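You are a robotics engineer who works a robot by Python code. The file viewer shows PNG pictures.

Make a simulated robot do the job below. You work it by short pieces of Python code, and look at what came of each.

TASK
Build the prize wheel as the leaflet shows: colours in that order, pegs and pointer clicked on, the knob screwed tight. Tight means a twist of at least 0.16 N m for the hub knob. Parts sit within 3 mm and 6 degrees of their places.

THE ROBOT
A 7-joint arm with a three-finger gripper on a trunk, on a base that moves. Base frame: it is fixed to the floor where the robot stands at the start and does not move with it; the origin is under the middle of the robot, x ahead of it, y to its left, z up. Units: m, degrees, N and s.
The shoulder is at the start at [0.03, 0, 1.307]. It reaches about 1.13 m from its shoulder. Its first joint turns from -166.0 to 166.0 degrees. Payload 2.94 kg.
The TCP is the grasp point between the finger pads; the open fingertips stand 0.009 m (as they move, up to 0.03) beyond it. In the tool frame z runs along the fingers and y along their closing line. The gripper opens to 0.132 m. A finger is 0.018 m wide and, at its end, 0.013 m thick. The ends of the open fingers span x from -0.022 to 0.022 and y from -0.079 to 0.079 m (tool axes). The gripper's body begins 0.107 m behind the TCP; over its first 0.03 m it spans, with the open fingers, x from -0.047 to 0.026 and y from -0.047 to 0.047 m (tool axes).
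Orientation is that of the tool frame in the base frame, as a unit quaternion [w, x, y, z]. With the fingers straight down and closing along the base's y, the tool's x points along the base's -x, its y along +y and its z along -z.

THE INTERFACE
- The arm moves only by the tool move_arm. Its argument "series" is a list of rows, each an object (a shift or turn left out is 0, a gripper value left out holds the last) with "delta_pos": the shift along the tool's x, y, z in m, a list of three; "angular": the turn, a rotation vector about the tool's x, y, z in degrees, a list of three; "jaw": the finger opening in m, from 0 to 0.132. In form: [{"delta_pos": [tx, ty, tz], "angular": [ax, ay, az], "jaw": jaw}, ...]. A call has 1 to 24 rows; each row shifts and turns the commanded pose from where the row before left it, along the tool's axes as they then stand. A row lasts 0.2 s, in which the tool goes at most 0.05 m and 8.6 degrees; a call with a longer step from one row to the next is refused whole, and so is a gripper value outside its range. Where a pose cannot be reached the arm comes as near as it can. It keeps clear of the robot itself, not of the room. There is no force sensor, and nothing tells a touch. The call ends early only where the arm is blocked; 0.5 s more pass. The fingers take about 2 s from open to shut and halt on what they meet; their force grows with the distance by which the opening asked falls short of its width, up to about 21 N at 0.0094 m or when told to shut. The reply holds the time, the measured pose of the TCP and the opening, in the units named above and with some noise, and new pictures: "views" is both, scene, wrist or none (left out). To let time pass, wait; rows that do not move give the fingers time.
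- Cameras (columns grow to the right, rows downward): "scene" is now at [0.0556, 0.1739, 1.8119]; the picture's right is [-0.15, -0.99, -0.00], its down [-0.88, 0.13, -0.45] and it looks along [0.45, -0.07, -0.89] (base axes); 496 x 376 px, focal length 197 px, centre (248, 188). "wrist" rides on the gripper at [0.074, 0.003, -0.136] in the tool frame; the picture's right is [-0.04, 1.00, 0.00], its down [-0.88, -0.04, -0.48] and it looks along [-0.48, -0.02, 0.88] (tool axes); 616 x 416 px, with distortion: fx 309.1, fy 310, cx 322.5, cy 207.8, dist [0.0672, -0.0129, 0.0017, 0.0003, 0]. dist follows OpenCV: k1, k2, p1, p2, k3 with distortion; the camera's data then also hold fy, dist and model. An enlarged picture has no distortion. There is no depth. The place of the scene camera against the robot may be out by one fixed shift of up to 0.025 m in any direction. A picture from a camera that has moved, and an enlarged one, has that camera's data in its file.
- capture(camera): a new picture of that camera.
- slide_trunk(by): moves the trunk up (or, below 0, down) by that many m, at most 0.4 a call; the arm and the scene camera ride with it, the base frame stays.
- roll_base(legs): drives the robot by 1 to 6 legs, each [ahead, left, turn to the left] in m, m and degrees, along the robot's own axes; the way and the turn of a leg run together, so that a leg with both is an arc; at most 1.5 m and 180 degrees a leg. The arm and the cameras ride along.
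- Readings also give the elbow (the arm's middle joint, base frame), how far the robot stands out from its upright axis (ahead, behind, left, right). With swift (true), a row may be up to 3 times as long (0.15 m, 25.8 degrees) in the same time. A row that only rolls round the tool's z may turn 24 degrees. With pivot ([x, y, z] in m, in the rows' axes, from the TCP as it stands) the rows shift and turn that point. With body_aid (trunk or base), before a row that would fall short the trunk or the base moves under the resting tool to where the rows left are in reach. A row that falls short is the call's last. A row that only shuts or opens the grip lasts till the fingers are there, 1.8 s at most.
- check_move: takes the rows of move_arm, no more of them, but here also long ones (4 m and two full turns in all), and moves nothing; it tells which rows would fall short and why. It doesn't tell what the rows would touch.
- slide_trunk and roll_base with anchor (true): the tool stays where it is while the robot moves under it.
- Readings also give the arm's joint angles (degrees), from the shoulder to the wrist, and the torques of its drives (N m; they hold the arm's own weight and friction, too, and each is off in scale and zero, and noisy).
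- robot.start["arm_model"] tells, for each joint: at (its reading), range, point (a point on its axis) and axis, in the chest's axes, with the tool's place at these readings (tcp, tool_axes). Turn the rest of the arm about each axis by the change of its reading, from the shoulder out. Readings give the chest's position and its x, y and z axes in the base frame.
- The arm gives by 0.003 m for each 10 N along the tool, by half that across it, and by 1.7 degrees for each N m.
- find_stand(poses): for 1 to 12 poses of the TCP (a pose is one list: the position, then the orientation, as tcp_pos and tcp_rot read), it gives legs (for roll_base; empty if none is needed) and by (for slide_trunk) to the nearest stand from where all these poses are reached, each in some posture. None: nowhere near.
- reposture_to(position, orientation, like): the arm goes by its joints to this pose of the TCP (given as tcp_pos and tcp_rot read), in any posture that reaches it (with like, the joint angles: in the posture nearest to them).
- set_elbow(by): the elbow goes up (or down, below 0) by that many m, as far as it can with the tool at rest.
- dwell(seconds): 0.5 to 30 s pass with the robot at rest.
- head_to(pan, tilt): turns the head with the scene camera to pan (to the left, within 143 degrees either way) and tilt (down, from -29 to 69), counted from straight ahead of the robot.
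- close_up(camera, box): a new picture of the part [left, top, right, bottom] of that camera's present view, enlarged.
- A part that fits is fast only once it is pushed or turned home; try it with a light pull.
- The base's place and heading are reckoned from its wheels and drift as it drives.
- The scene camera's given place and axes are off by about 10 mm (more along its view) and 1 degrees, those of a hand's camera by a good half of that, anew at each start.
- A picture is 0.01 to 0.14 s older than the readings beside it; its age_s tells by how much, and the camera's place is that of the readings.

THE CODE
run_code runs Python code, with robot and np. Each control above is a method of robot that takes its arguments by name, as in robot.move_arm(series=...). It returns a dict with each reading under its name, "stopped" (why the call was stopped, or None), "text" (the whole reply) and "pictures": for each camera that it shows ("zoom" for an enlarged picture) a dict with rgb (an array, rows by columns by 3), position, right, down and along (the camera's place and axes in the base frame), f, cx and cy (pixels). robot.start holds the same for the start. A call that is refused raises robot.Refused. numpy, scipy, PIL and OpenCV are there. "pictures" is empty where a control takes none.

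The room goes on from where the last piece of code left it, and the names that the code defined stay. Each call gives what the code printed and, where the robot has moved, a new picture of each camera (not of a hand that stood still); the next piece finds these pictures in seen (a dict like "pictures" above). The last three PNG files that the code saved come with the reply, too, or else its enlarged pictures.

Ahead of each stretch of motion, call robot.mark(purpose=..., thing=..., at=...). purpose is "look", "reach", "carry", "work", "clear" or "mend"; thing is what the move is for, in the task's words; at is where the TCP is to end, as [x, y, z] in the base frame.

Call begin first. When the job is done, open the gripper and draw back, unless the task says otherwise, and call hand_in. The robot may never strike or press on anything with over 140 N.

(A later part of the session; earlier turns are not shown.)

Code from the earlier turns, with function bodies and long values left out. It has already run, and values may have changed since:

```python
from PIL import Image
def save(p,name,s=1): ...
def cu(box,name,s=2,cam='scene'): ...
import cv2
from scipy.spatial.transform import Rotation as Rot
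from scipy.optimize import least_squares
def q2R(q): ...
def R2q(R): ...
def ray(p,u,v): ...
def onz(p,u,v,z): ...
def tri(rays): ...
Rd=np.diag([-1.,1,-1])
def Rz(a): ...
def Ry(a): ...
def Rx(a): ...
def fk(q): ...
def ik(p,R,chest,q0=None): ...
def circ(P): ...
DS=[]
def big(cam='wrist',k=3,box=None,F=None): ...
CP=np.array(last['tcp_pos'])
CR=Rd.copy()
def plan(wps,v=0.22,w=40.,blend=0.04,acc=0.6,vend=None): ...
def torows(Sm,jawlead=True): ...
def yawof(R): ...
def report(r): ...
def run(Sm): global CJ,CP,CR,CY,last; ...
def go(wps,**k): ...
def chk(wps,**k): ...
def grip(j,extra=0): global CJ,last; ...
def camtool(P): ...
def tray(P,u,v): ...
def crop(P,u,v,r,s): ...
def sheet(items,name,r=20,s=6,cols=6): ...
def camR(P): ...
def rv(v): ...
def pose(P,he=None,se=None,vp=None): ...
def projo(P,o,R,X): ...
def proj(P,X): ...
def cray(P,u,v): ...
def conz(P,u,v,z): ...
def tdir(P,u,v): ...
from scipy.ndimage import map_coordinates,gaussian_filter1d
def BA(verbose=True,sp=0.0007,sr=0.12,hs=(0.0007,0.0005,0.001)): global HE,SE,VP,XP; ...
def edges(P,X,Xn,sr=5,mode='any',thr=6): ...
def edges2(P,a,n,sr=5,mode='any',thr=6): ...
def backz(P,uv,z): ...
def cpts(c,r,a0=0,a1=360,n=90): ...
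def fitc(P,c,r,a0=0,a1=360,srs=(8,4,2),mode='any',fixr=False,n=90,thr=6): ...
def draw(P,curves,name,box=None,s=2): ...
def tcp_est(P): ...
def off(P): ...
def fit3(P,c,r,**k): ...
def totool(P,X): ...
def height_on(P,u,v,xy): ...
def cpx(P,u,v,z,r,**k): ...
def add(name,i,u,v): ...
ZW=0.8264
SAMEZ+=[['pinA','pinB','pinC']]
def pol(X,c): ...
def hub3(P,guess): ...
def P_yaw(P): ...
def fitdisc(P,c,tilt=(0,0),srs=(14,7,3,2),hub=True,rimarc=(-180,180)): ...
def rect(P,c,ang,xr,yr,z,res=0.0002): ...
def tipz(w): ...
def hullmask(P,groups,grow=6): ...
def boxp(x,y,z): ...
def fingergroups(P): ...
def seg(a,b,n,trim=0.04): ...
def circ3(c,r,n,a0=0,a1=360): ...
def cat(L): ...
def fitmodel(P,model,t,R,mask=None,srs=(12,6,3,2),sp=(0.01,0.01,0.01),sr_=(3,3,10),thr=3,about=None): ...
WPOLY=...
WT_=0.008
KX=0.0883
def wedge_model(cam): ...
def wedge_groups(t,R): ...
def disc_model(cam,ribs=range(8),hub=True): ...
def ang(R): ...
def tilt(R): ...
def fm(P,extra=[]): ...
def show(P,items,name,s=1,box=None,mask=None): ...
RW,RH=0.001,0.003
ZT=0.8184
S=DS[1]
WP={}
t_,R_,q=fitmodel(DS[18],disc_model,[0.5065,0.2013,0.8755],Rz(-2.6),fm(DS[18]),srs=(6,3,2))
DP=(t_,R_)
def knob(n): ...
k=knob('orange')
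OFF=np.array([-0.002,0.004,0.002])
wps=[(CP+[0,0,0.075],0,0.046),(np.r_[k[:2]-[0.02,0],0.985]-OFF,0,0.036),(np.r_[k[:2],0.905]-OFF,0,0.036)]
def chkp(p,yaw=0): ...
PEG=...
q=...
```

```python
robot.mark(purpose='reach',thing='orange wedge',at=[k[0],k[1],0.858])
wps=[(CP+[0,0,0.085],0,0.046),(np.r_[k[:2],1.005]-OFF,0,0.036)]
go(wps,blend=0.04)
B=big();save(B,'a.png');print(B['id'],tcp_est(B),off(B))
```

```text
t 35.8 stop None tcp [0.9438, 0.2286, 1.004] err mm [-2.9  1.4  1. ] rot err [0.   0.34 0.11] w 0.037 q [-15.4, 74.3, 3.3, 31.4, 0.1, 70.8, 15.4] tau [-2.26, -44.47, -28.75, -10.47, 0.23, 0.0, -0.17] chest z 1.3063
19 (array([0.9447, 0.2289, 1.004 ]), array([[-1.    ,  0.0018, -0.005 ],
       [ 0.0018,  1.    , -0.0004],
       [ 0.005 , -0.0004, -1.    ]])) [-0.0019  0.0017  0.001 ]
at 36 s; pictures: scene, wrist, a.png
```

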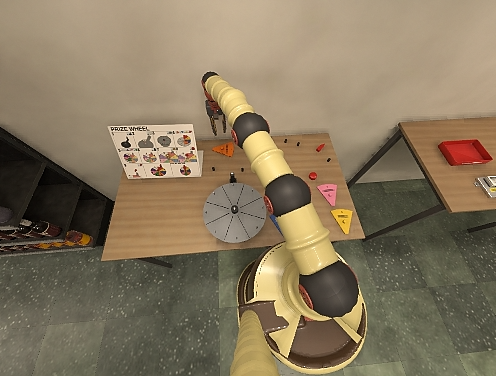

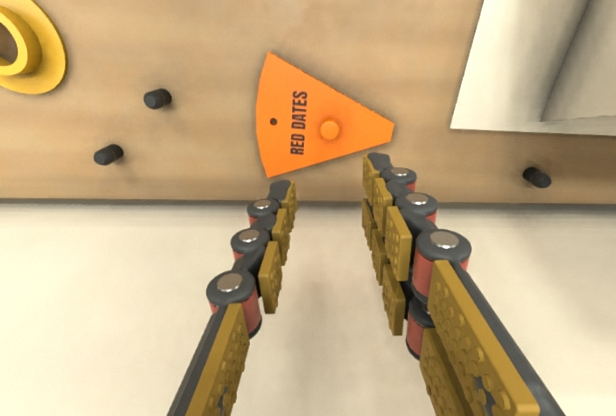

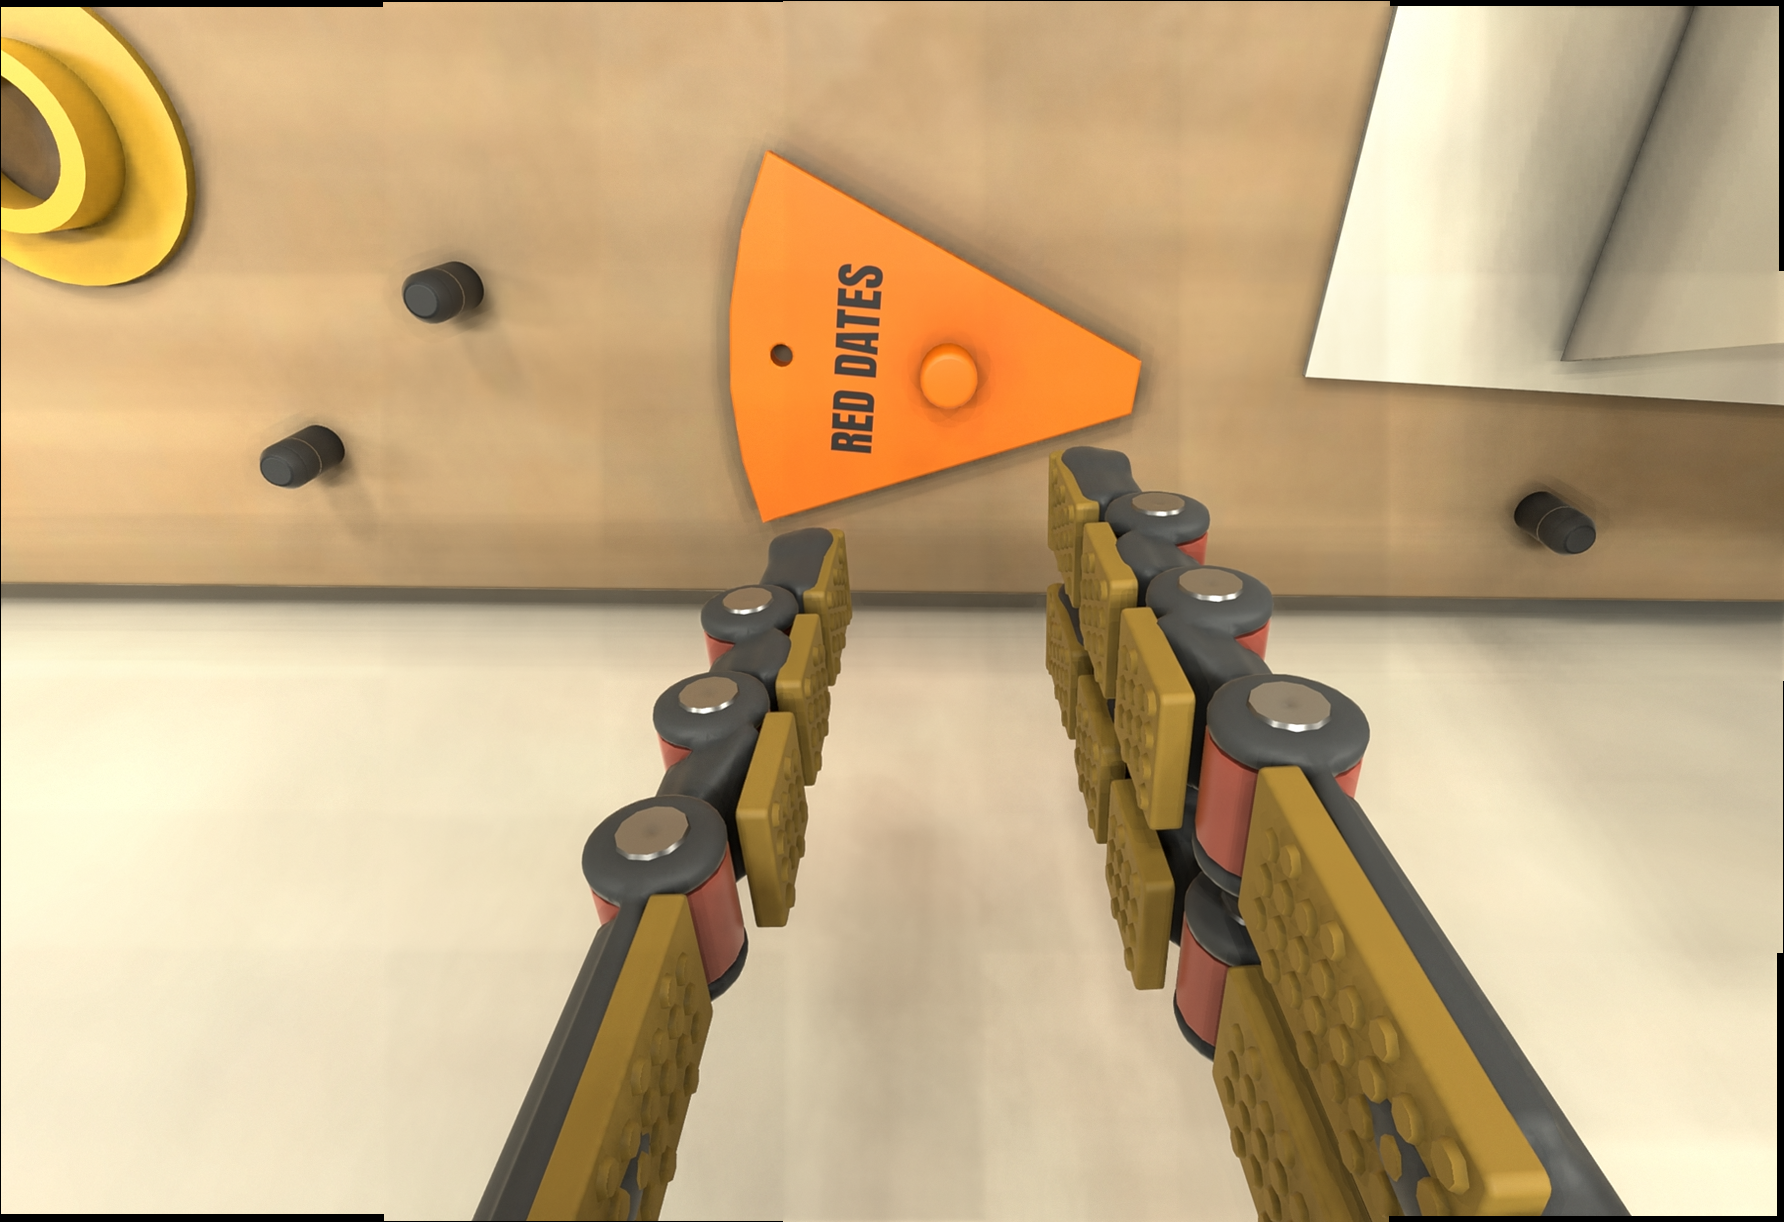

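```python
B=DS[19]
add('ohole',19,*cpx(B,781,355,ZW,0.0035,srs=(3,2),mode='up',n=40,thr=3));add('oc',19,767,151);add('peg2',19,420,300);add('peg1',19,276,470);add('peg1',1,964.5,159.5);add('lback',19,1306,377);add('lback',1,649,214.5);add('lback',8,809/1.3,238/1.3);SAMEZ[1]+=['peg1']
BA(False)
PEG['p8']=conz(B,1581,538,0.8436);print(PEG['p8'],XP['peg1'],XP['peg2'],XP['lback'])
print('table edge',[conz(B,u,v,ZT) for u,v in[(10,583),(950,591),(1770,600)]])
print('prop',conz(B,1563,359,ZT+0.002),conz(B,1770,404,ZT+0.002))
t_,R_,q=fitmodel(B,wedge_model,*WP['orange'],fm(B),srs=(10,5,3,2),sr_=(.2,.2,10),about=[0.1,0,0]);print(t_+R_@[KX,0,0],ang(R_),tilt(R_),q);WP['orange']=(t_,R_)
r=robot.slide_trunk(by=-0.10);last=r;CP=CP+[0,0,-0.10];report(r)
B=big(box=[160,60,500,330]);print(B['id'],tcp_est(B),off(B))
t_,R_,q=fitmodel(B,wedge_model,*WP['orange'],fm(B),srs=(14,7,3,2),sr_=(.2,.2,10),about=[0.1,0,0]);print(t_+R_@[KX,0,0],ang(R_),tilt(R_),q)
show(B,[(wedge_model,t_,R_)],'a.png')
```

```text
cost 29.5 cam in tool [  75.8682   -1.1209 -124.9899] rot [-0.3261  0.0636  0.2   ] sd [0.4991 0.7756 0.9391] [0.1056 0.0947 0.0731]
SE [-6.8843  6.0003 -5.2674] [ 0.5387 -0.0116 -0.4125]
0 wrist [-0.14 -0.52  0.02] [-0.08 -0.03 -0.03] n 15 rms 0.5 []
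1 scene [-0.09  0.01 -0.05] [ 0.   -0.01 -0.01] n 35 rms 0.6 []
2 wrist [-0.07 -0.27  0.11] [ 0.03 -0.02 -0.02] n 8 rms 0.52 []
3 scene [0.01 0.13 0.01] [-0.02  0.01  0.03] n 15 rms 0.86 [('th-', 2.6)]
4 wrist [ 0.23  0.72 -0.26] [ 0.05 -0.02  0.06] n 3 rms 0.69 []
7 wrist [-0.05  0.4   0.14] [0.02 0.05 0.01] n 19 rms 0.25 []
8 scene [ 0.08 -0.13  0.04] [ 0.01 -0.   -0.01] n 16 rms 0.51 []
11 wrist [ 0.21 -0.42 -0.08] [-0.02 -0.01 -0.06] n 7 rms 0.22 []
14 wrist [-0.12  0.25  0.26] [ 0.01 -0.01  0.05] n 10 rms 0.18 []
19 wrist [-0.05 -0.18 -0.21] [ 0.01  0.01 -0.02] n 5 rms 0.25 []
[1.0061 0.4415 0.8436] [0.9615 0.0147 0.8441] [0.9118 0.077  0.8441] [0.9535 0.3504 0.8209]
table edge [array([ 1.0085, -0.12  ,  0.8184]), array([1.0288, 0.2295, 0.8184]), array([1.0476, 0.5394, 0.8184])]
prop [0.9517 0.4345 0.8204] [0.9703 0.5086 0.8204]
[0.9452 0.2308 0.8241] -97.91171255611708 [-0.02 -0.22] {'n': 150, 'of': 156, 'inl': 135, 'med': 0.11, 'sd': array([0.04, 0.04, 0.15, 0.15, 0.17, 0.04])}
t 37.8 stop None tcp [0.9462, 0.2278, 0.972] err mm [-0.5  0.6 69. ] rot err [0.   0.34 0.11] w 0.037 q [-15.4, 75.8, 3.2, 30.7, 0.1, 70.2, 15.4] tau [-2.02, -44.5, -28.45, -10.59, 0.19, 0.0, -0.18] chest z 1.2892
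20 (array([0.9462, 0.2276, 0.9714]), array([[-1.    ,  0.002 , -0.006 ],
       [ 0.002 ,  1.    , -0.0009],
       [ 0.006 , -0.0009, -1.    ]])) [-0.0005  0.0004  0.0684]
[0.9457 0.2293 0.8242] -97.83488372894428 [-0.13 -0.33] {'n': 118, 'of': 127, 'inl': 106, 'med': 0.12, 'sd': array([0.04, 0.05, 0.15, 0.16, 0.18, 0.05])}
at 38 s; pictures: scene, wrist, a.png
```

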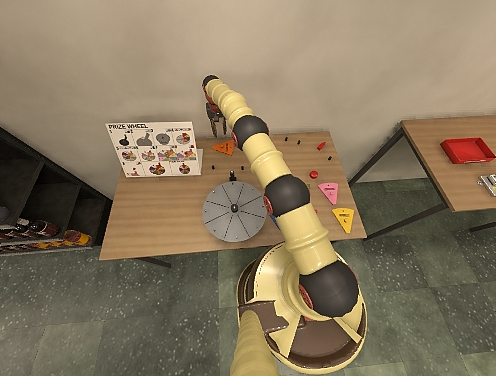

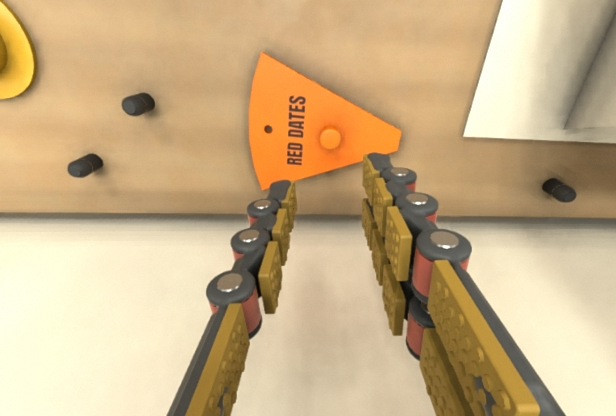

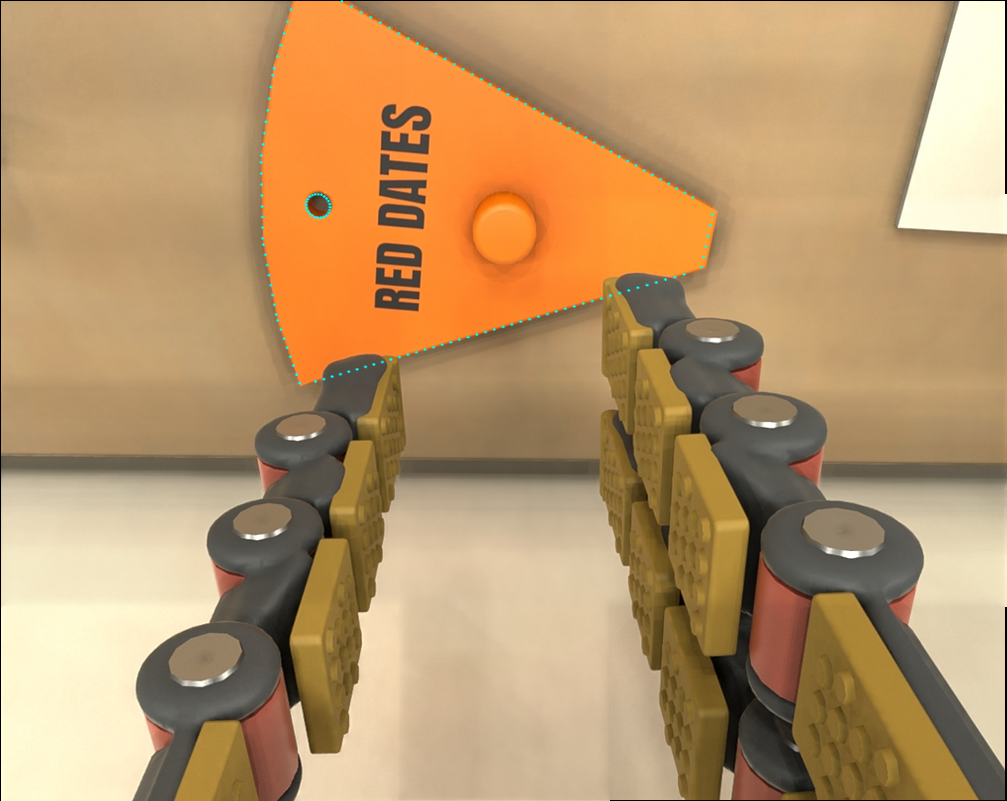

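```python
print(last['text']);print({k:v for k,v in last.items() if k not in('text','pictures')})
cu([200,215,400,366],'a.png',2)
```

```text
time: 37.8
tcp_pos: [0.9462, 0.2278, 0.972]
tcp_rot: [-0.003, -0.001, 1.0, 0.0]
width: 0.037
joint angles: [-15.4, 75.8, 3.2, 30.7, 0.1, 70.2, 15.4]
joint torques: [-2.02, -44.5, -28.45, -10.59, 0.19, 0.0, -0.18]
elbow: [0.5497, 0.1163, 1.3494]
out of reach, approached as far as the arm can: row 1
trunk travel left (down, up): [-0.354, 0.186]
robot x, y, heading: [0.0899, 0.0009, 0.1]
stands out: [0.909, 0.277, 0.281, 0.27]
chest position: [0.1007, 0.0041, 1.2892]
chest axes: [[1.0, -0.0003, -0.0074], [0.0003, 1.0, -0.0028], [0.0074, 0.0028, 1.0]]
head pan, tilt: [-8.5, 62.9]
{'stopped': None, 'time': 37.8, 'tcp_pos': [0.9462, 0.2278, 0.972], 'tcp_rot': [-0.003, -0.001, 1.0, 0.0], 'width': 0.037, 'joint angles': [-15.4, 75.8, 3.2, 30.7, 0.1, 70.2, 15.4], 'joint torques': [-2.02, -44.5, -28.45, -10.59, 0.19, 0.0, -0.18], 'elbow': [0.5497, 0.1163, 1.3494], 'out of reach, approached as far as the arm can': 'row 1', 'trunk travel left (down, up)': [-0.354, 0.186], 'robot x, y, heading': [0.0899, 0.0009, 0.1], 'stands out': [0.909, 0.277, 0.281, 0.27], 'chest position': [0.1007, 0.0041, 1.2892], 'chest axes': [[1.0, -0.0003, -0.0074], [0.0003, 1.0, -0.0028], [0.0074, 0.0028, 1.0]], 'head pan, tilt': [-8.5, 62.9]}
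at 38 s; pictures: a.png
```

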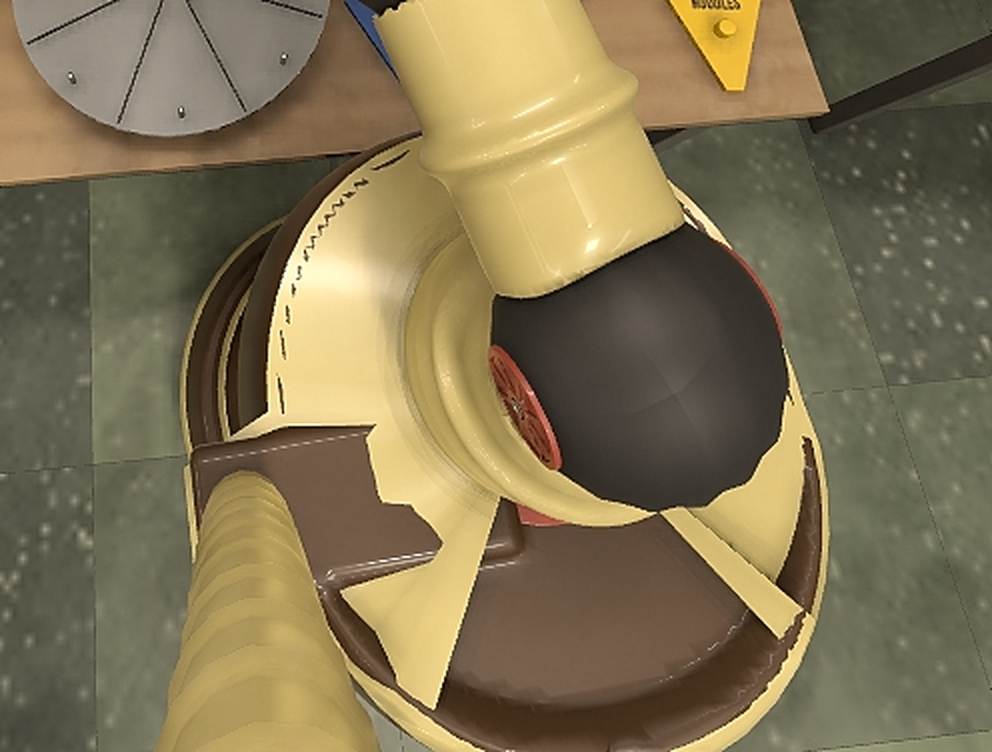

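```python
CP=np.array([0.9467,0.2272,0.9705])
for dz in(0.03,0.06,0.09,0.115): print(dz,robot.check_move(series=[{'delta_pos':[0,0,dz]}])['text'])
print(robot.find_stand(poses=[[0.9455,0.23,0.856]+R2q(Rd),[0.9615,0.0147,0.855]+R2q(Rd),[0.948,-0.176,0.855]+R2q(Rd),[0.41,-0.035,0.86]+R2q(Rd),[0.36,0.2,0.93]+R2q(Rd)])['text'])
print(robot.find_stand(poses=[[1.006,0.4415,0.855]+R2q(Rd)])['text'])
print(robot.find_stand(poses=[[0.9455,0.23,0.856]+R2q(Rd)])['text'])
Image.fromarray(np.zeros((8,8,3),np.uint8)).save('a.png')
```

```text
0.03 every row is in reach
0.06 every row is in reach
0.09 every row is in reach
0.115 every row is in reach
legs: None
by: None
legs: [[0.15, 0.45, 0.0]]
by: 0.0
legs: [[0.15, 0.15, 0.0]]
by: 0.1
at 38 s; pictures: scene, wrist, a.png
```

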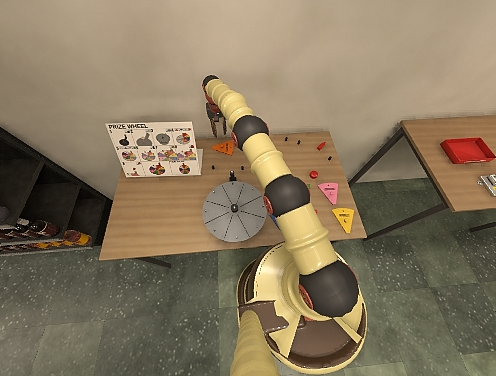

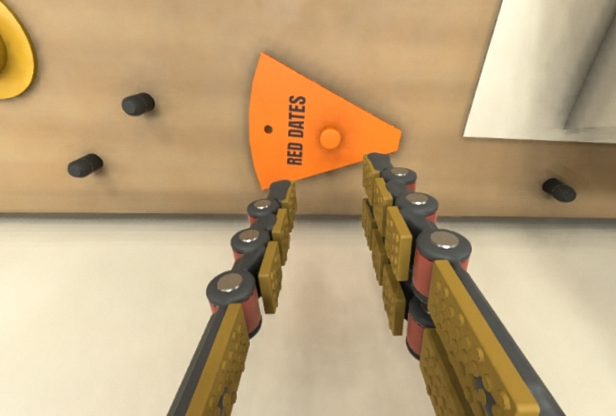

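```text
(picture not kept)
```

```python
go([(CP+[-0.0005,0.0017,-0.08],0,0.036)],v=0.1,vend=0.25)
print(last['text'])
B=big(box=[160,60,500,330]);print(B['id'],tcp_est(B),off(B))
t_,R_,q=fitmodel(B,wedge_model,*WP['orange'],fm(B),srs=(14,7,3,2),sr_=(.2,.2,10),about=[0.1,0,0]);print(t_+R_@[KX,0,0],ang(R_),tilt(R_),q,totool(B,t_+R_@[KX,0,0])*1000)
show(B,[(wedge_model,t_,R_)],'a.png')
```

```text
t 39.5 stop None tcp [0.9461, 0.2289, 0.8918] err mm [-0.1 -0.   1.3] rot err [0.   0.34 0.11] w 0.037 q [-15.5, 86.1, 1.0, 23.8, 0.1, 68.9, 15.4] tau [-1.9, -44.23, -28.46, -10.76, 0.24, 0.1, -0.2] chest z 1.2892
time: 39.5
tcp_pos: [0.9461, 0.2289, 0.8918]
tcp_rot: [-0.003, -0.001, 1.0, 0.0]
width: 0.037
joint angles: [-15.5, 86.1, 1.0, 23.8, 0.1, 68.9, 15.4]
joint torques: [-1.9, -44.23, -28.46, -10.76, 0.24, 0.1, -0.2]
elbow: [0.5566, 0.1199, 1.2749]
joints allow a turn about the tool's z of: [150.0, -180.0]
trunk travel left (down, up): [-0.354, 0.186]
robot x, y, heading: [0.0899, 0.0009, 0.1]
stands out: [0.911, 0.277, 0.282, 0.27]
chest position: [0.1009, 0.0041, 1.2892]
chest axes: [[1.0, -0.0003, -0.0076], [0.0003, 1.0, -0.0029], [0.0076, 0.0029, 1.0]]
head pan, tilt: [-8.5, 62.9]
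21 (array([0.9475, 0.2286, 0.8911]), array([[-1.    ,  0.0029, -0.0057],
       [ 0.0029,  1.    ,  0.0001],
       [ 0.0057,  0.0001, -1.    ]])) [ 0.0013 -0.0003  0.0006]
[0.9461 0.2291 0.8245] -97.85773098552414 [-0.06 -0.49] {'n': 102, 'of': 116, 'inl': 92, 'med': 0.1, 'sd': array([0.03, 0.05, 0.11, 0.14, 0.17, 0.04])} [ 1.0765  0.4584 66.5888]
at 40 s; pictures: scene, wrist, a.png
```

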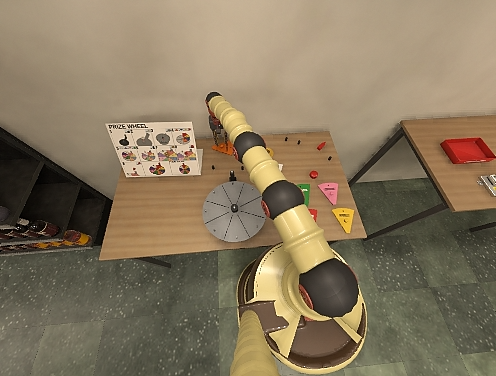

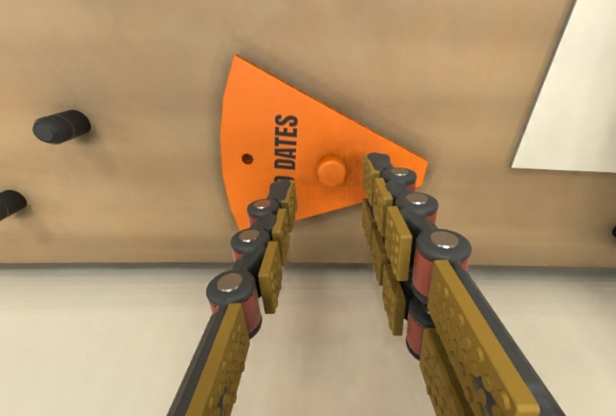

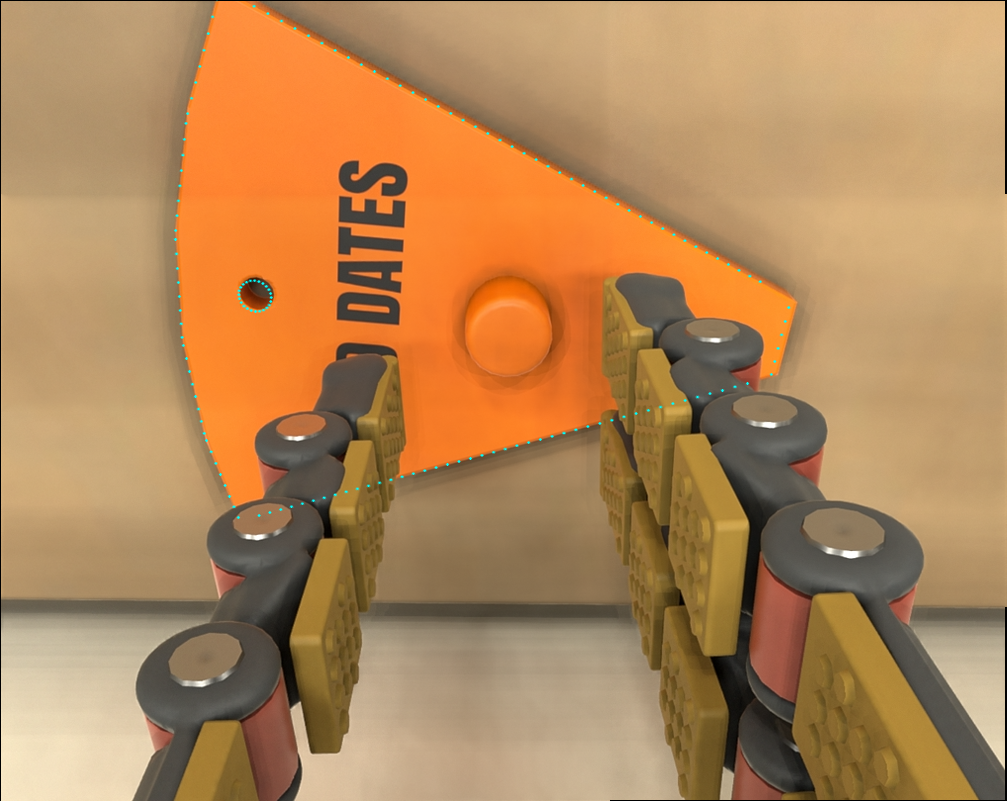

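```python
def wedge_model(cam):
    L=[]
    for i in range(8):
        a,b=WPOLY[i],WPOLY[(i+1)%8];ln=np.linalg.norm(b-a);n=max(10,int(ln/0.003));nr=np.array([b[1]-a[1],a[0]-b[0]])/ln
        facing=((cam[:2]-a)@nr)/cam[2]
        if facing<0.0: L.append(seg([*a,0],[*b,0],n,0.08))
        else:
            L.append(seg([*a,-WT_],[*b,-WT_],n,0.08))
            if facing>0.45: L.append(seg([*a,0],[*b,0],n//2,0.08))
    L.append(circ3([0.142,0,0],0.0035,36));return cat(L)
def fitw(P,t,R,free=False,srs=(12,6,3,2),mask=None):
    m=fm(P) if mask is None else mask
    return fitmodel(P,wedge_model,t,R,m,srs=srs,sr_=(2,2,10) if free else (.2,.2,10),about=[0.1,0,0])
for P in(DS[19],DS[20],B):
    t0,R0=WP['orange'];t0=t0.copy();t0[2]=ZW
    t_,R_,q=fitw(P,t0,Rz(ang(R0)));print(t_+R_@[KX,0,0],ang(R_),tilt(R_),q,totool(P,t_+R_@[KX,0,0])*1000)
show(B,[(wedge_model,t_,R_)],'a.png',1,[150,0,850,550])
```

```text
[0.9452 0.2308 0.8241] -97.90552076607362 [-0.07 -0.24] {'n': 172, 'of': 182, 'inl': 153, 'med': 0.11, 'sd': array([0.04, 0.04, 0.14, 0.15, 0.17, 0.04])} [ -1.4589   2.0633 179.6718]
[0.9458 0.2293 0.8241] -97.86649190729501 [-0.15 -0.2 ] {'n': 146, 'of': 157, 'inl': 124, 'med': 0.16, 'sd': array([0.04, 0.04, 0.14, 0.15, 0.17, 0.05])} [ -0.465    1.8424 147.2256]
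[0.9461 0.2291 0.8245] -97.86641130738597 [-0.  -0.4] {'n': 118, 'of': 140, 'inl': 100, 'med': 0.11, 'sd': array([0.03, 0.05, 0.1 , 0.13, 0.17, 0.04])} [ 1.0644  0.4887 66.6021]
at 40 s; pictures: a.png
```

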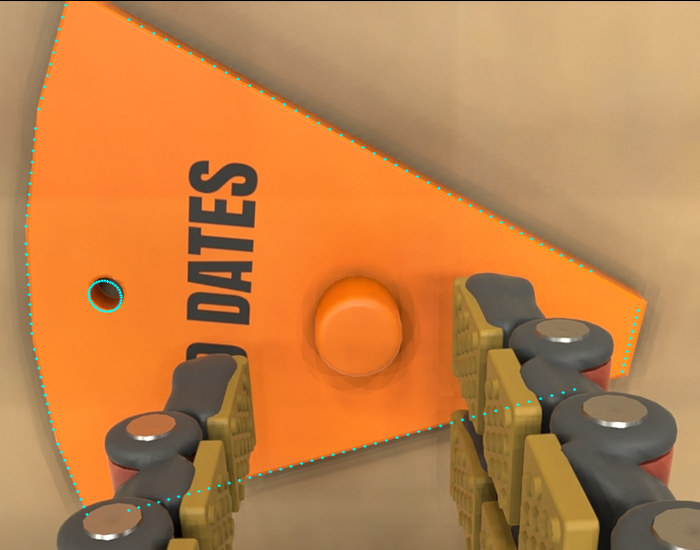

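```python
def edges2(P,a,n,sr=5,mode='any',thr=6):
    t=np.arange(-sr-2,sr+2.01,0.25);S=a[:,None,:]+t[None,:,None]*n[:,None,:]
    tg=np.c_[-n[:,1],n[:,0]];im=P['rgb'];V=0
    for k in(-1,0,1):
        Q=S+k*tg[:,None,:]
        V=V+np.stack([map_coordinates(im[...,c],[Q[...,1]-.5,Q[...,0]-.5],order=1,output=np.float32) for c in range(3)],-1)/3
    G=gaussian_filter1d(V,2.5,axis=1,order=1)*4
    g=np.linalg.norm(G,axis=2)/np.sqrt(3) if mode in('any','first') else (G.mean(2) if mode=='up' else -G.mean(2))
    g[:,:8]=0;g[:,-8:]=0
    if mode=='first':
        pk=(g>=np.roll(g,1,1))&(g>=np.roll(g,-1,1))&(g>np.maximum(thr,0.4*g.max(1))[:,None]);i=np.where(pk.any(1),pk.argmax(1),g.argmax(1))
    else: i=(g*(1-0.25*(t/(sr+2))**2)).argmax(1)
    r=np.arange(len(a));i=i.clip(1,len(t)-2)
    y0,y1,y2=g[r,i-1],g[r,i],g[r,i+1];off=np.clip(0.5*(y0-y2)/np.minimum(y0-2*y1+y2,-1e-6),-1,1)
    ok=(y1>thr)&(i>8)&(i<len(t)-9)&(a[:,0]>sr+4)&(a[:,1]>sr+4)&(a[:,0]<im.shape[1]-sr-4)&(a[:,1]<im.shape[0]-sr-4)
    return a+(t[i]+off*.25)[:,None]*n,ok
def fitmodel(P,model,t,R,mask=None,srs=(12,6,3,2),sp=(0.01,0.01,0.01),sr_=(3,3,10),thr=3,about=None,mode='any'):
    o,Rc=pose(P);t0,R0=np.array(t,float),np.array(R,float);x=np.zeros(6);ab=np.zeros(3) if about is None else np.array(about)
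    def TR(x):
        R=rv(x[3:])@R0;return t0+R0@ab+x[:3]-R@ab,R
    H,W=P['rgb'].shape[:2]
    for sr in srs:
        t,R=TR(x);X,Tg=model((o-t)@R)
        Xw=X@R.T+t;front=((Xw-o)@Rc[:,2])>0.03;X,Tg,Xw=X[front],Tg[front],Xw[front]
        a=projo(P,o,Rc,Xw);d=projo(P,o,Rc,Xw+1e-4*Tg@R.T)-a;d/=np.linalg.norm(d,axis=1)[:,None];n=np.c_[-d[:,1],d[:,0]]  # outward for CCW outlines seen from above
        k=(a[:,0]>14)&(a[:,1]>14)&(a[:,0]<W-14)&(a[:,1]<H-14)
        if mask is not None: k[k]=~mask[a[k,1].astype(int),a[k,0].astype(int)]
        X,a,n=X[k],a[k],n[k];uv,ok=edges2(P,a,n,sr,mode,thr);X,uv,n=X[ok],uv[ok],n[ok]
        sc=max(0.6,sr/4)
        def f(x):
            t,R=TR(x);e=((projo(P,o,Rc,X@R.T+t)-uv)*n).sum(1)/sc
            return np.r_[np.sign(e)*np.sqrt(np.log1p(e*e)+1e-14),x[:3]/np.array(sp),x[3:]/np.radians(sr_)]
        s=least_squares(f,x,x_scale=1e-3,max_nfev=30);x=s.x
    t,R=TR(x);e=((projo(P,o,Rc,X@R.T+t)-uv)*n).sum(1)
    sd=np.sqrt(np.diag(np.linalg.pinv(s.jac.T@s.jac)))
    return t,R,dict(of=int(k.sum()),inl=int((np.abs(e)<1).sum()),med=float(np.median(np.abs(e)).round(2)),sd=np.r_[sd[:3]*1000,np.degrees(sd[3:])].round(2).tolist())
def wedge_model(cam):
    L=[]
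    for i in range(8):
        a,b=WPOLY[i],WPOLY[(i+1)%8];ln=np.linalg.norm(b-a);L.append(seg([*a,0],[*b,0],max(12,int(ln/0.003)),0.08))
    X,T=circ3([0.142,0,0],0.0035,36);L.append((X,-T));return cat(L)
def fitw(P,t,R,free=False,srs=(14,8,4,2),mask=None):
    m=fm(P) if mask is None else mask
    return fitmodel(P,wedge_model,t,R,m,srs=srs,sr_=(2,2,10) if free else (.2,.2,10),about=[0.1,0,0],mode='first',thr=4)
t_,R_,q=fitw(DS[0],[0.2966,-0.3423,0.8264],Rz(-8.45));print(t_,ang(R_),tilt(R_),q)
t_,R_,q=fitw(DS[7],[0.4732,-0.0482,0.8263],Rz(2.4));print(t_,ang(R_),tilt(R_),q)
for P in(DS[19],DS[20],B):
    t0,R0=WP['orange'];t0=t0.copy();t0[2]=ZW
    t_,R_,q=fitw(P,t0,Rz(ang(R0)));print(t_+R_@[KX,0,0],ang(R_),tilt(R_),q,totool(P,t_+R_@[KX,0,0])*1000)
show(B,[(wedge_model,t_,R_)],'a.png',1,[150,0,850,550])
```

```text
[ 0.2962 -0.3428  0.8281] -8.353203550504684 [-0.09 -0.01] {'of': 194, 'inl': 194, 'med': 0.07, 'sd': [0.04, 0.04, 0.17, 0.16, 0.17, 0.04]}
[ 0.4738 -0.049   0.824 ] 2.4025708309116602 [-0.43  0.16] {'of': 194, 'inl': 154, 'med': 0.25, 'sd': [0.05, 0.12, 0.14, 0.06, 0.08, 0.06]}
[0.9443 0.2314 0.8266] -97.92168894567281 [ 0.32 -0.09] {'of': 194, 'inl': 194, 'med': 0.16, 'sd': [0.03, 0.04, 0.13, 0.13, 0.16, 0.04]} [ -0.5414   2.7069 177.1803]
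[0.9448 0.2301 0.8266] -97.8892954531377 [ 0.23 -0.05] {'of': 166, 'inl': 166, 'med': 0.21, 'sd': [0.03, 0.04, 0.12, 0.13, 0.16, 0.05]} [  0.5134   2.5587 144.7368]
[0.9448 0.2301 0.8265] -97.93548974441535 [ 0.13 -0.14] {'of': 149, 'inl': 140, 'med': 0.15, 'sd': [0.02, 0.04, 0.09, 0.1, 0.14, 0.04]} [ 2.3488  1.4347 64.6087]
at 40 s; pictures: a.png
```

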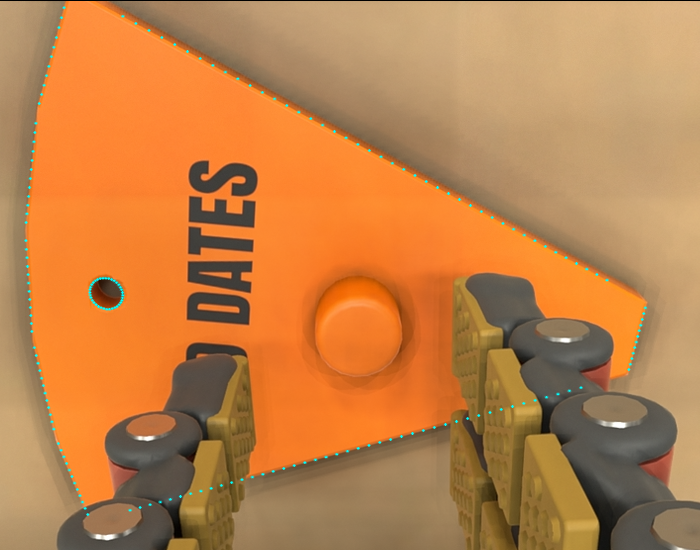

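```python
def fitw2(P,t,R,free=False,mask=None,srs=(14,8,4,2)):
    m=fm(P) if mask is None else mask
    a=fitw(P,t,R,free,srs,m)
    b=fitmodel(P,wedge_model,a[0],a[1],m,srs=(4,2),sr_=(2,2,10) if free else (.2,.2,10),about=[0.1,0,0],mode='any',thr=4)
    return a if a[2]['inl']>=b[2]['inl'] else b
def pickw(n,B,t_,R_):
    t,Rt=tcp_est(B);kk=t_+R_@[KX,0,0];d=kk-(t+Rt@[0,0,0.032])
    go([(CP+[d[0],d[1],d[2]*0.4],None,0.034),(CP+d,None,0.030)],v=0.1,blend=0.01,vend=0.2)
    grip(0.004)
    B=big(k=2,box=[120,20,540,340]);t2,R2,q=fitw2(B,t_,R_,True)
    t,Rt=tcp_est(B);print('held',n,t2+R2@[KX,0,0],round(ang(R2),2),tilt(R2),q,'knob in tool',totool(B,t2+R2@[KX,0,0])*1000)
    return B,(Rt.T@(t2-t),Rt.T@R2)
B,HELD=pickw('orange',B,t_,R_)
t,Rt=tcp_est(B);show(B,[(wedge_model,t+Rt@HELD[0],Rt@HELD[1])],'a.png')
```

```text
t 41.1 stop None tcp [0.9422, 0.2313, 0.8582] err mm [-1.5  1.   0.3] rot err [ 0.11  0.46 -0.11] w 0.0294 q [-15.6, 91.3, -0.8, 20.3, 0.3, 69.1, 15.5] tau [-1.9, -44.23, -28.16, -10.45, 0.24, -0.02, -0.17] chest z 1.2892
t 42.4 stop None tcp [0.9436, 0.2321, 0.8585] err mm [-0.1  1.8  0.6] rot err [ 0.    0.46 -0.11] w 0.0167 q [-15.6, 93.4, -2.5, 18.7, 0.2, 70.5, 15.6] tau [-1.78, -45.61, -27.93, -10.35, 0.38, -0.05, -0.21] chest z 1.2891
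held orange [0.9446 0.2317 0.827 ] -97.26 [-0.15 -0.24] {'of': 152, 'inl': 152, 'med': 0.14, 'sd': [0.03, 0.07, 0.07, 0.13, 0.21, 0.07]} knob in tool [ 0.1372 -0.2033 30.8008]
at 42 s; pictures: scene, wrist, a.png
```

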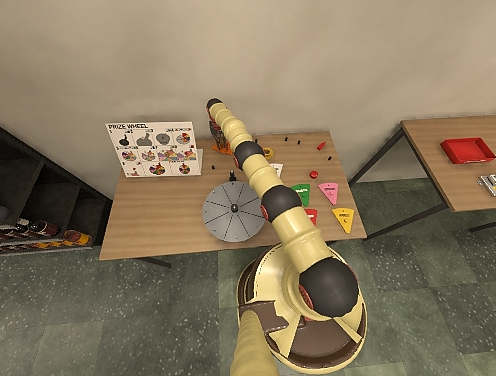

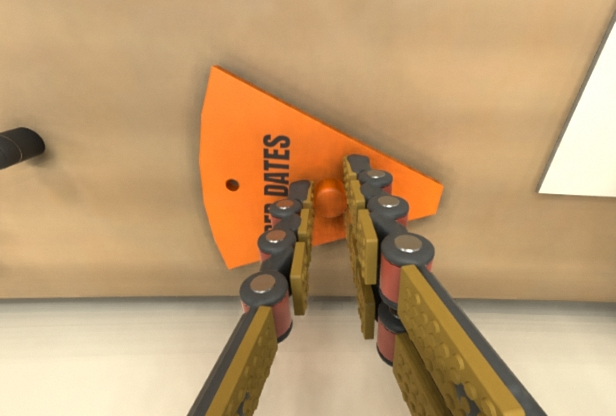

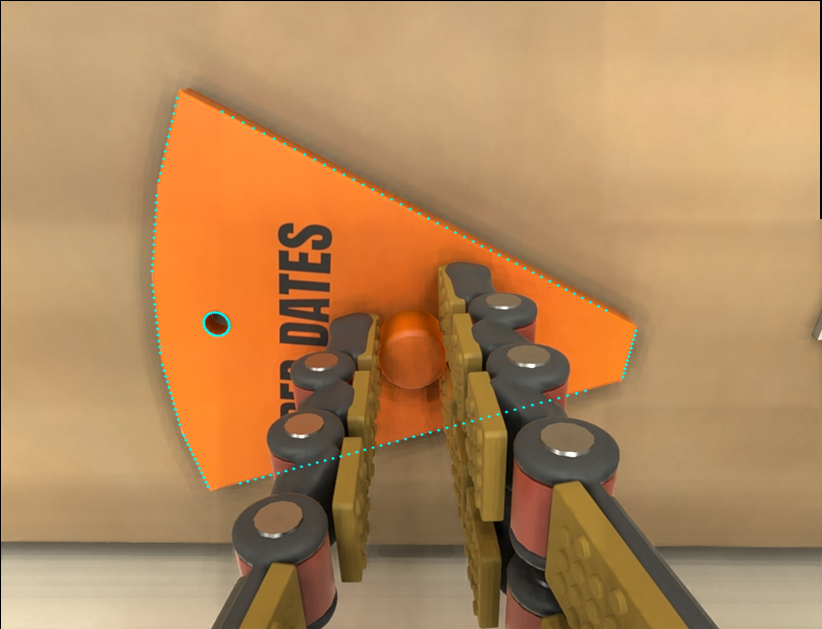

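```python
SLOT={'red':0,'yellow':-45,'blue':-90,'orange':-135,'green':180,'pink':135,'purple':90,'white':45}
PINH=0.0225;PLACED=[]
def wrap(a): return (a+180)%360-180
def tool_for(n,h,yawnear):
    t,R=DP;a=ang(R)+SLOT[n];ah=ang(Rd@HELD[1]);yaw=yawnear+wrap(a-ah-yawnear)
    hole=t+R@Rz(SLOT[n])@[0.142,0,0]+[0,0,WT_+h]
    return hole-Rz(yaw)@Rd@(HELD[0]+HELD[1]@[0.142,0,0]),yaw
def placed_groups(DP_):
    t,R=DP_;G=[]
    for m in PLACED:
        Rm=R@Rz(SLOT[m]);tm=t+R@[0,0,WT_];G+=wedge_groups(tm,Rm)
    return G
def wheel_model(cam):
    idx=[int(round(SLOT[m]/45))%8 for m in PLACED]
    ribs=[i for i in range(8) if i not in idx and (i+1)%8 not in idx]
    L=[disc_model(cam,ribs)] 
    if PLACED:
        X,T=L[0];rr=np.linalg.norm(X[:,:2],axis=1);a=np.degrees(np.arctan2(X[:,1],X[:,0]));k=np.ones(len(X),bool)
        for m in PLACED: k&=~((rr>0.159)&(np.abs(wrap(a-SLOT[m]))<26))
        L=[(X[k],T[k])]
    return cat(L)
def measure(n,k=2,pic='a.png'):
    global HELD,DP
    B=big(k=k);t,Rt=tcp_est(B)
    tw,Rw,q=fitw2(B,t+Rt@HELD[0],Rt@HELD[1],True,srs=(6,4,2));HELD=(Rt.T@(tw-t),Rt.T@Rw)
    m=fm(B,wedge_groups(tw,Rw))
    td,Rdd,qd=fitmodel(B,wheel_model,*DP,m,srs=(16,10,5,3,2),sr_=(2,2,10));DP=(td,Rdd)
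    Rs=Rdd@Rz(SLOT[n]);pin=td+Rs@[0.142,0,PINH];hole=tw+Rw@[0.142,0,-WT_]
    e=pin-hole;ea=wrap(ang(Rs)-ang(Rw));tip=(td+Rs@[0.0262,0,0])-(tw+Rw@[0.0262,0,-WT_])
    print(B['id'],'wedge',q,'tilt',tilt(Rw),'knob in tool',(totool(B,tw+Rw@[KX,0,0])*1000).round(1));print('  disc',td,round(ang(Rdd),2),tilt(Rdd),qd,'off',(off(B)*1000).round(1))
    print('  pin-hole mm',(e*1000).round(2),'rad/tan',(Rs.T@e*1000).round(2)[:2],'heading err',round(ea,2),'tip',(tip*1000).round(2),'height above seat',round(((tw+Rw@[KX,0,-WT_]-td)@Rdd[:,2])*1000,2))
    if pic: show(B,[(wedge_model,tw,Rw),(wheel_model,td,Rdd)],pic,0.9)
    return dict(B=B,e=e,ea=ea,hole=hole,pin=pin,t=t,tw=tw,Rw=Rw,h=(tw+Rw@[KX,0,-WT_]-td)@Rdd[:,2])
OFF=np.array([-0.0015,0.0035,0.0025])
p,yaw=tool_for('orange',PINH+0.005,0);print(p,yaw)
robot.mark(purpose='carry',thing='orange wedge onto the disc',at=(p-[0,0,PINH+0.005]).tolist())
go([(np.r_[CP[:2]-[0.01,0],0.98],0,None),(np.r_[p[:2],0.98]-OFF,yaw,None),(p-OFF,yaw,None)],blend=0.035,vend=0.3)
M=measure('orange')
```

```text
[0.4412 0.1419 0.9418] -40.54866779546427
t 47.2 stop None tcp [0.4411, 0.1391, 0.9414] err mm [-1.6  0.7  2.1] rot err [0.01 0.36 0.05] w 0.0167 q [-23.3, 6.3, 47.9, 115.2, 1.3, 10.7, 62.6] tau [-1.94, -19.05, -17.97, -1.69, 0.13, -0.03, -0.15] chest z 1.2894
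23 wedge {'of': 151, 'inl': 119, 'med': 0.21, 'sd': [0.07, 0.06, 0.08, 0.11, 0.31, 0.1]} tilt [-1.52 -0.16] knob in tool [-0.2 -0.8 30.8]
  disc [0.5069 0.199  0.876 ] -2.53 [0.01 0.18] {'of': 257, 'inl': 251, 'med': 0.11, 'sd': [0.05, 0.02, 0.07, 0.04, 0.02, 0.01]} off [0.2 1.3 1.6]
  pin-hole mm [-0.94  0.57 -2.12] rad/tan [ 0.31 -1.06] heading err -0.18 tip [ -0.69   0.26 -27.35] height above seat 25.89
at 47 s; pictures: scene, wrist, a.png
```

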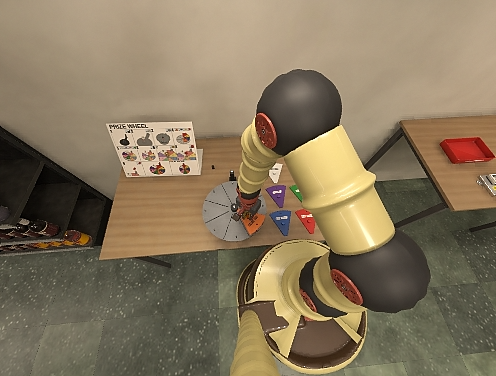

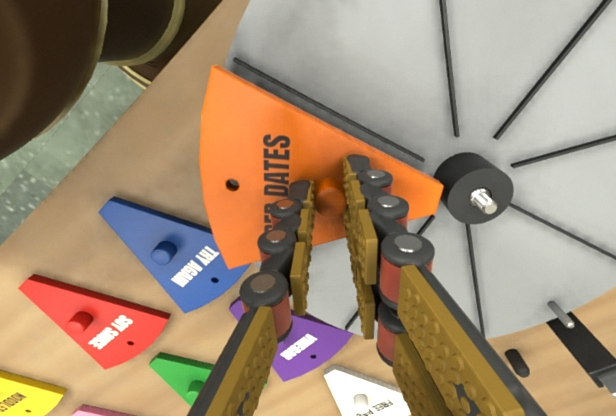

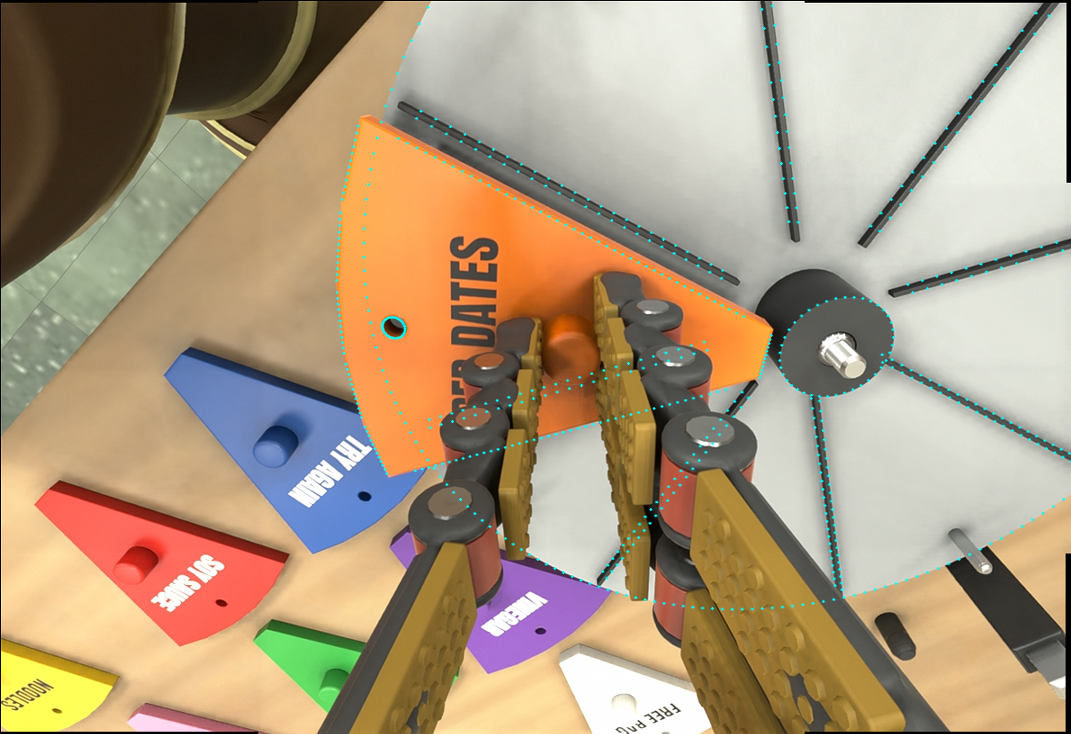

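```python
P=DS[22];t,Rt=tcp_est(P);t2,R2,q=fitw2(P,*WP['orange'],True);H22=(Rt.T@(t2-t),Rt.T@R2);print(q)
B3=big(k=4,box=[185,50,460,280]);t,Rt=tcp_est(B3)
for md in('first','any'):
    tw,Rw,q=fitmodel(B3,wedge_model,t+Rt@H22[0],Rt@H22[1],fm(B3),srs=(3,2),sr_=(2,2,10),about=[0.1,0,0],mode=md,thr=3)
    print(md,q,tilt(Rw),totool(B3,tw+Rw@[KX,0,0])*1000,totool(B3,tw+Rw@[0.142,0,-WT_])*1000)
print((H22[0]+H22[1]@[0.142,0,-WT_])*1000)
show(B3,[(wedge_model,t+Rt@H22[0],Rt@H22[1])],'a.png',1.2)
```

```text
{'of': 152, 'inl': 152, 'med': 0.14, 'sd': [0.03, 0.07, 0.07, 0.13, 0.21, 0.07]}
first {'of': 157, 'inl': 128, 'med': 0.46, 'sd': [0.03, 0.03, 0.04, 0.06, 0.16, 0.04]} [-0.05  0.22] [ 0.1356 -0.1432 30.8957] [  6.8425 -53.3932  39.0899]
any {'of': 157, 'inl': 134, 'med': 0.39, 'sd': [0.03, 0.03, 0.04, 0.06, 0.15, 0.04]} [-0.02  0.26] [ 0.1737 -0.1153 30.9031] [  6.861  -53.374   39.0564]
[  6.7108 -53.4555  39.0938]
at 47 s; pictures: a.png
```

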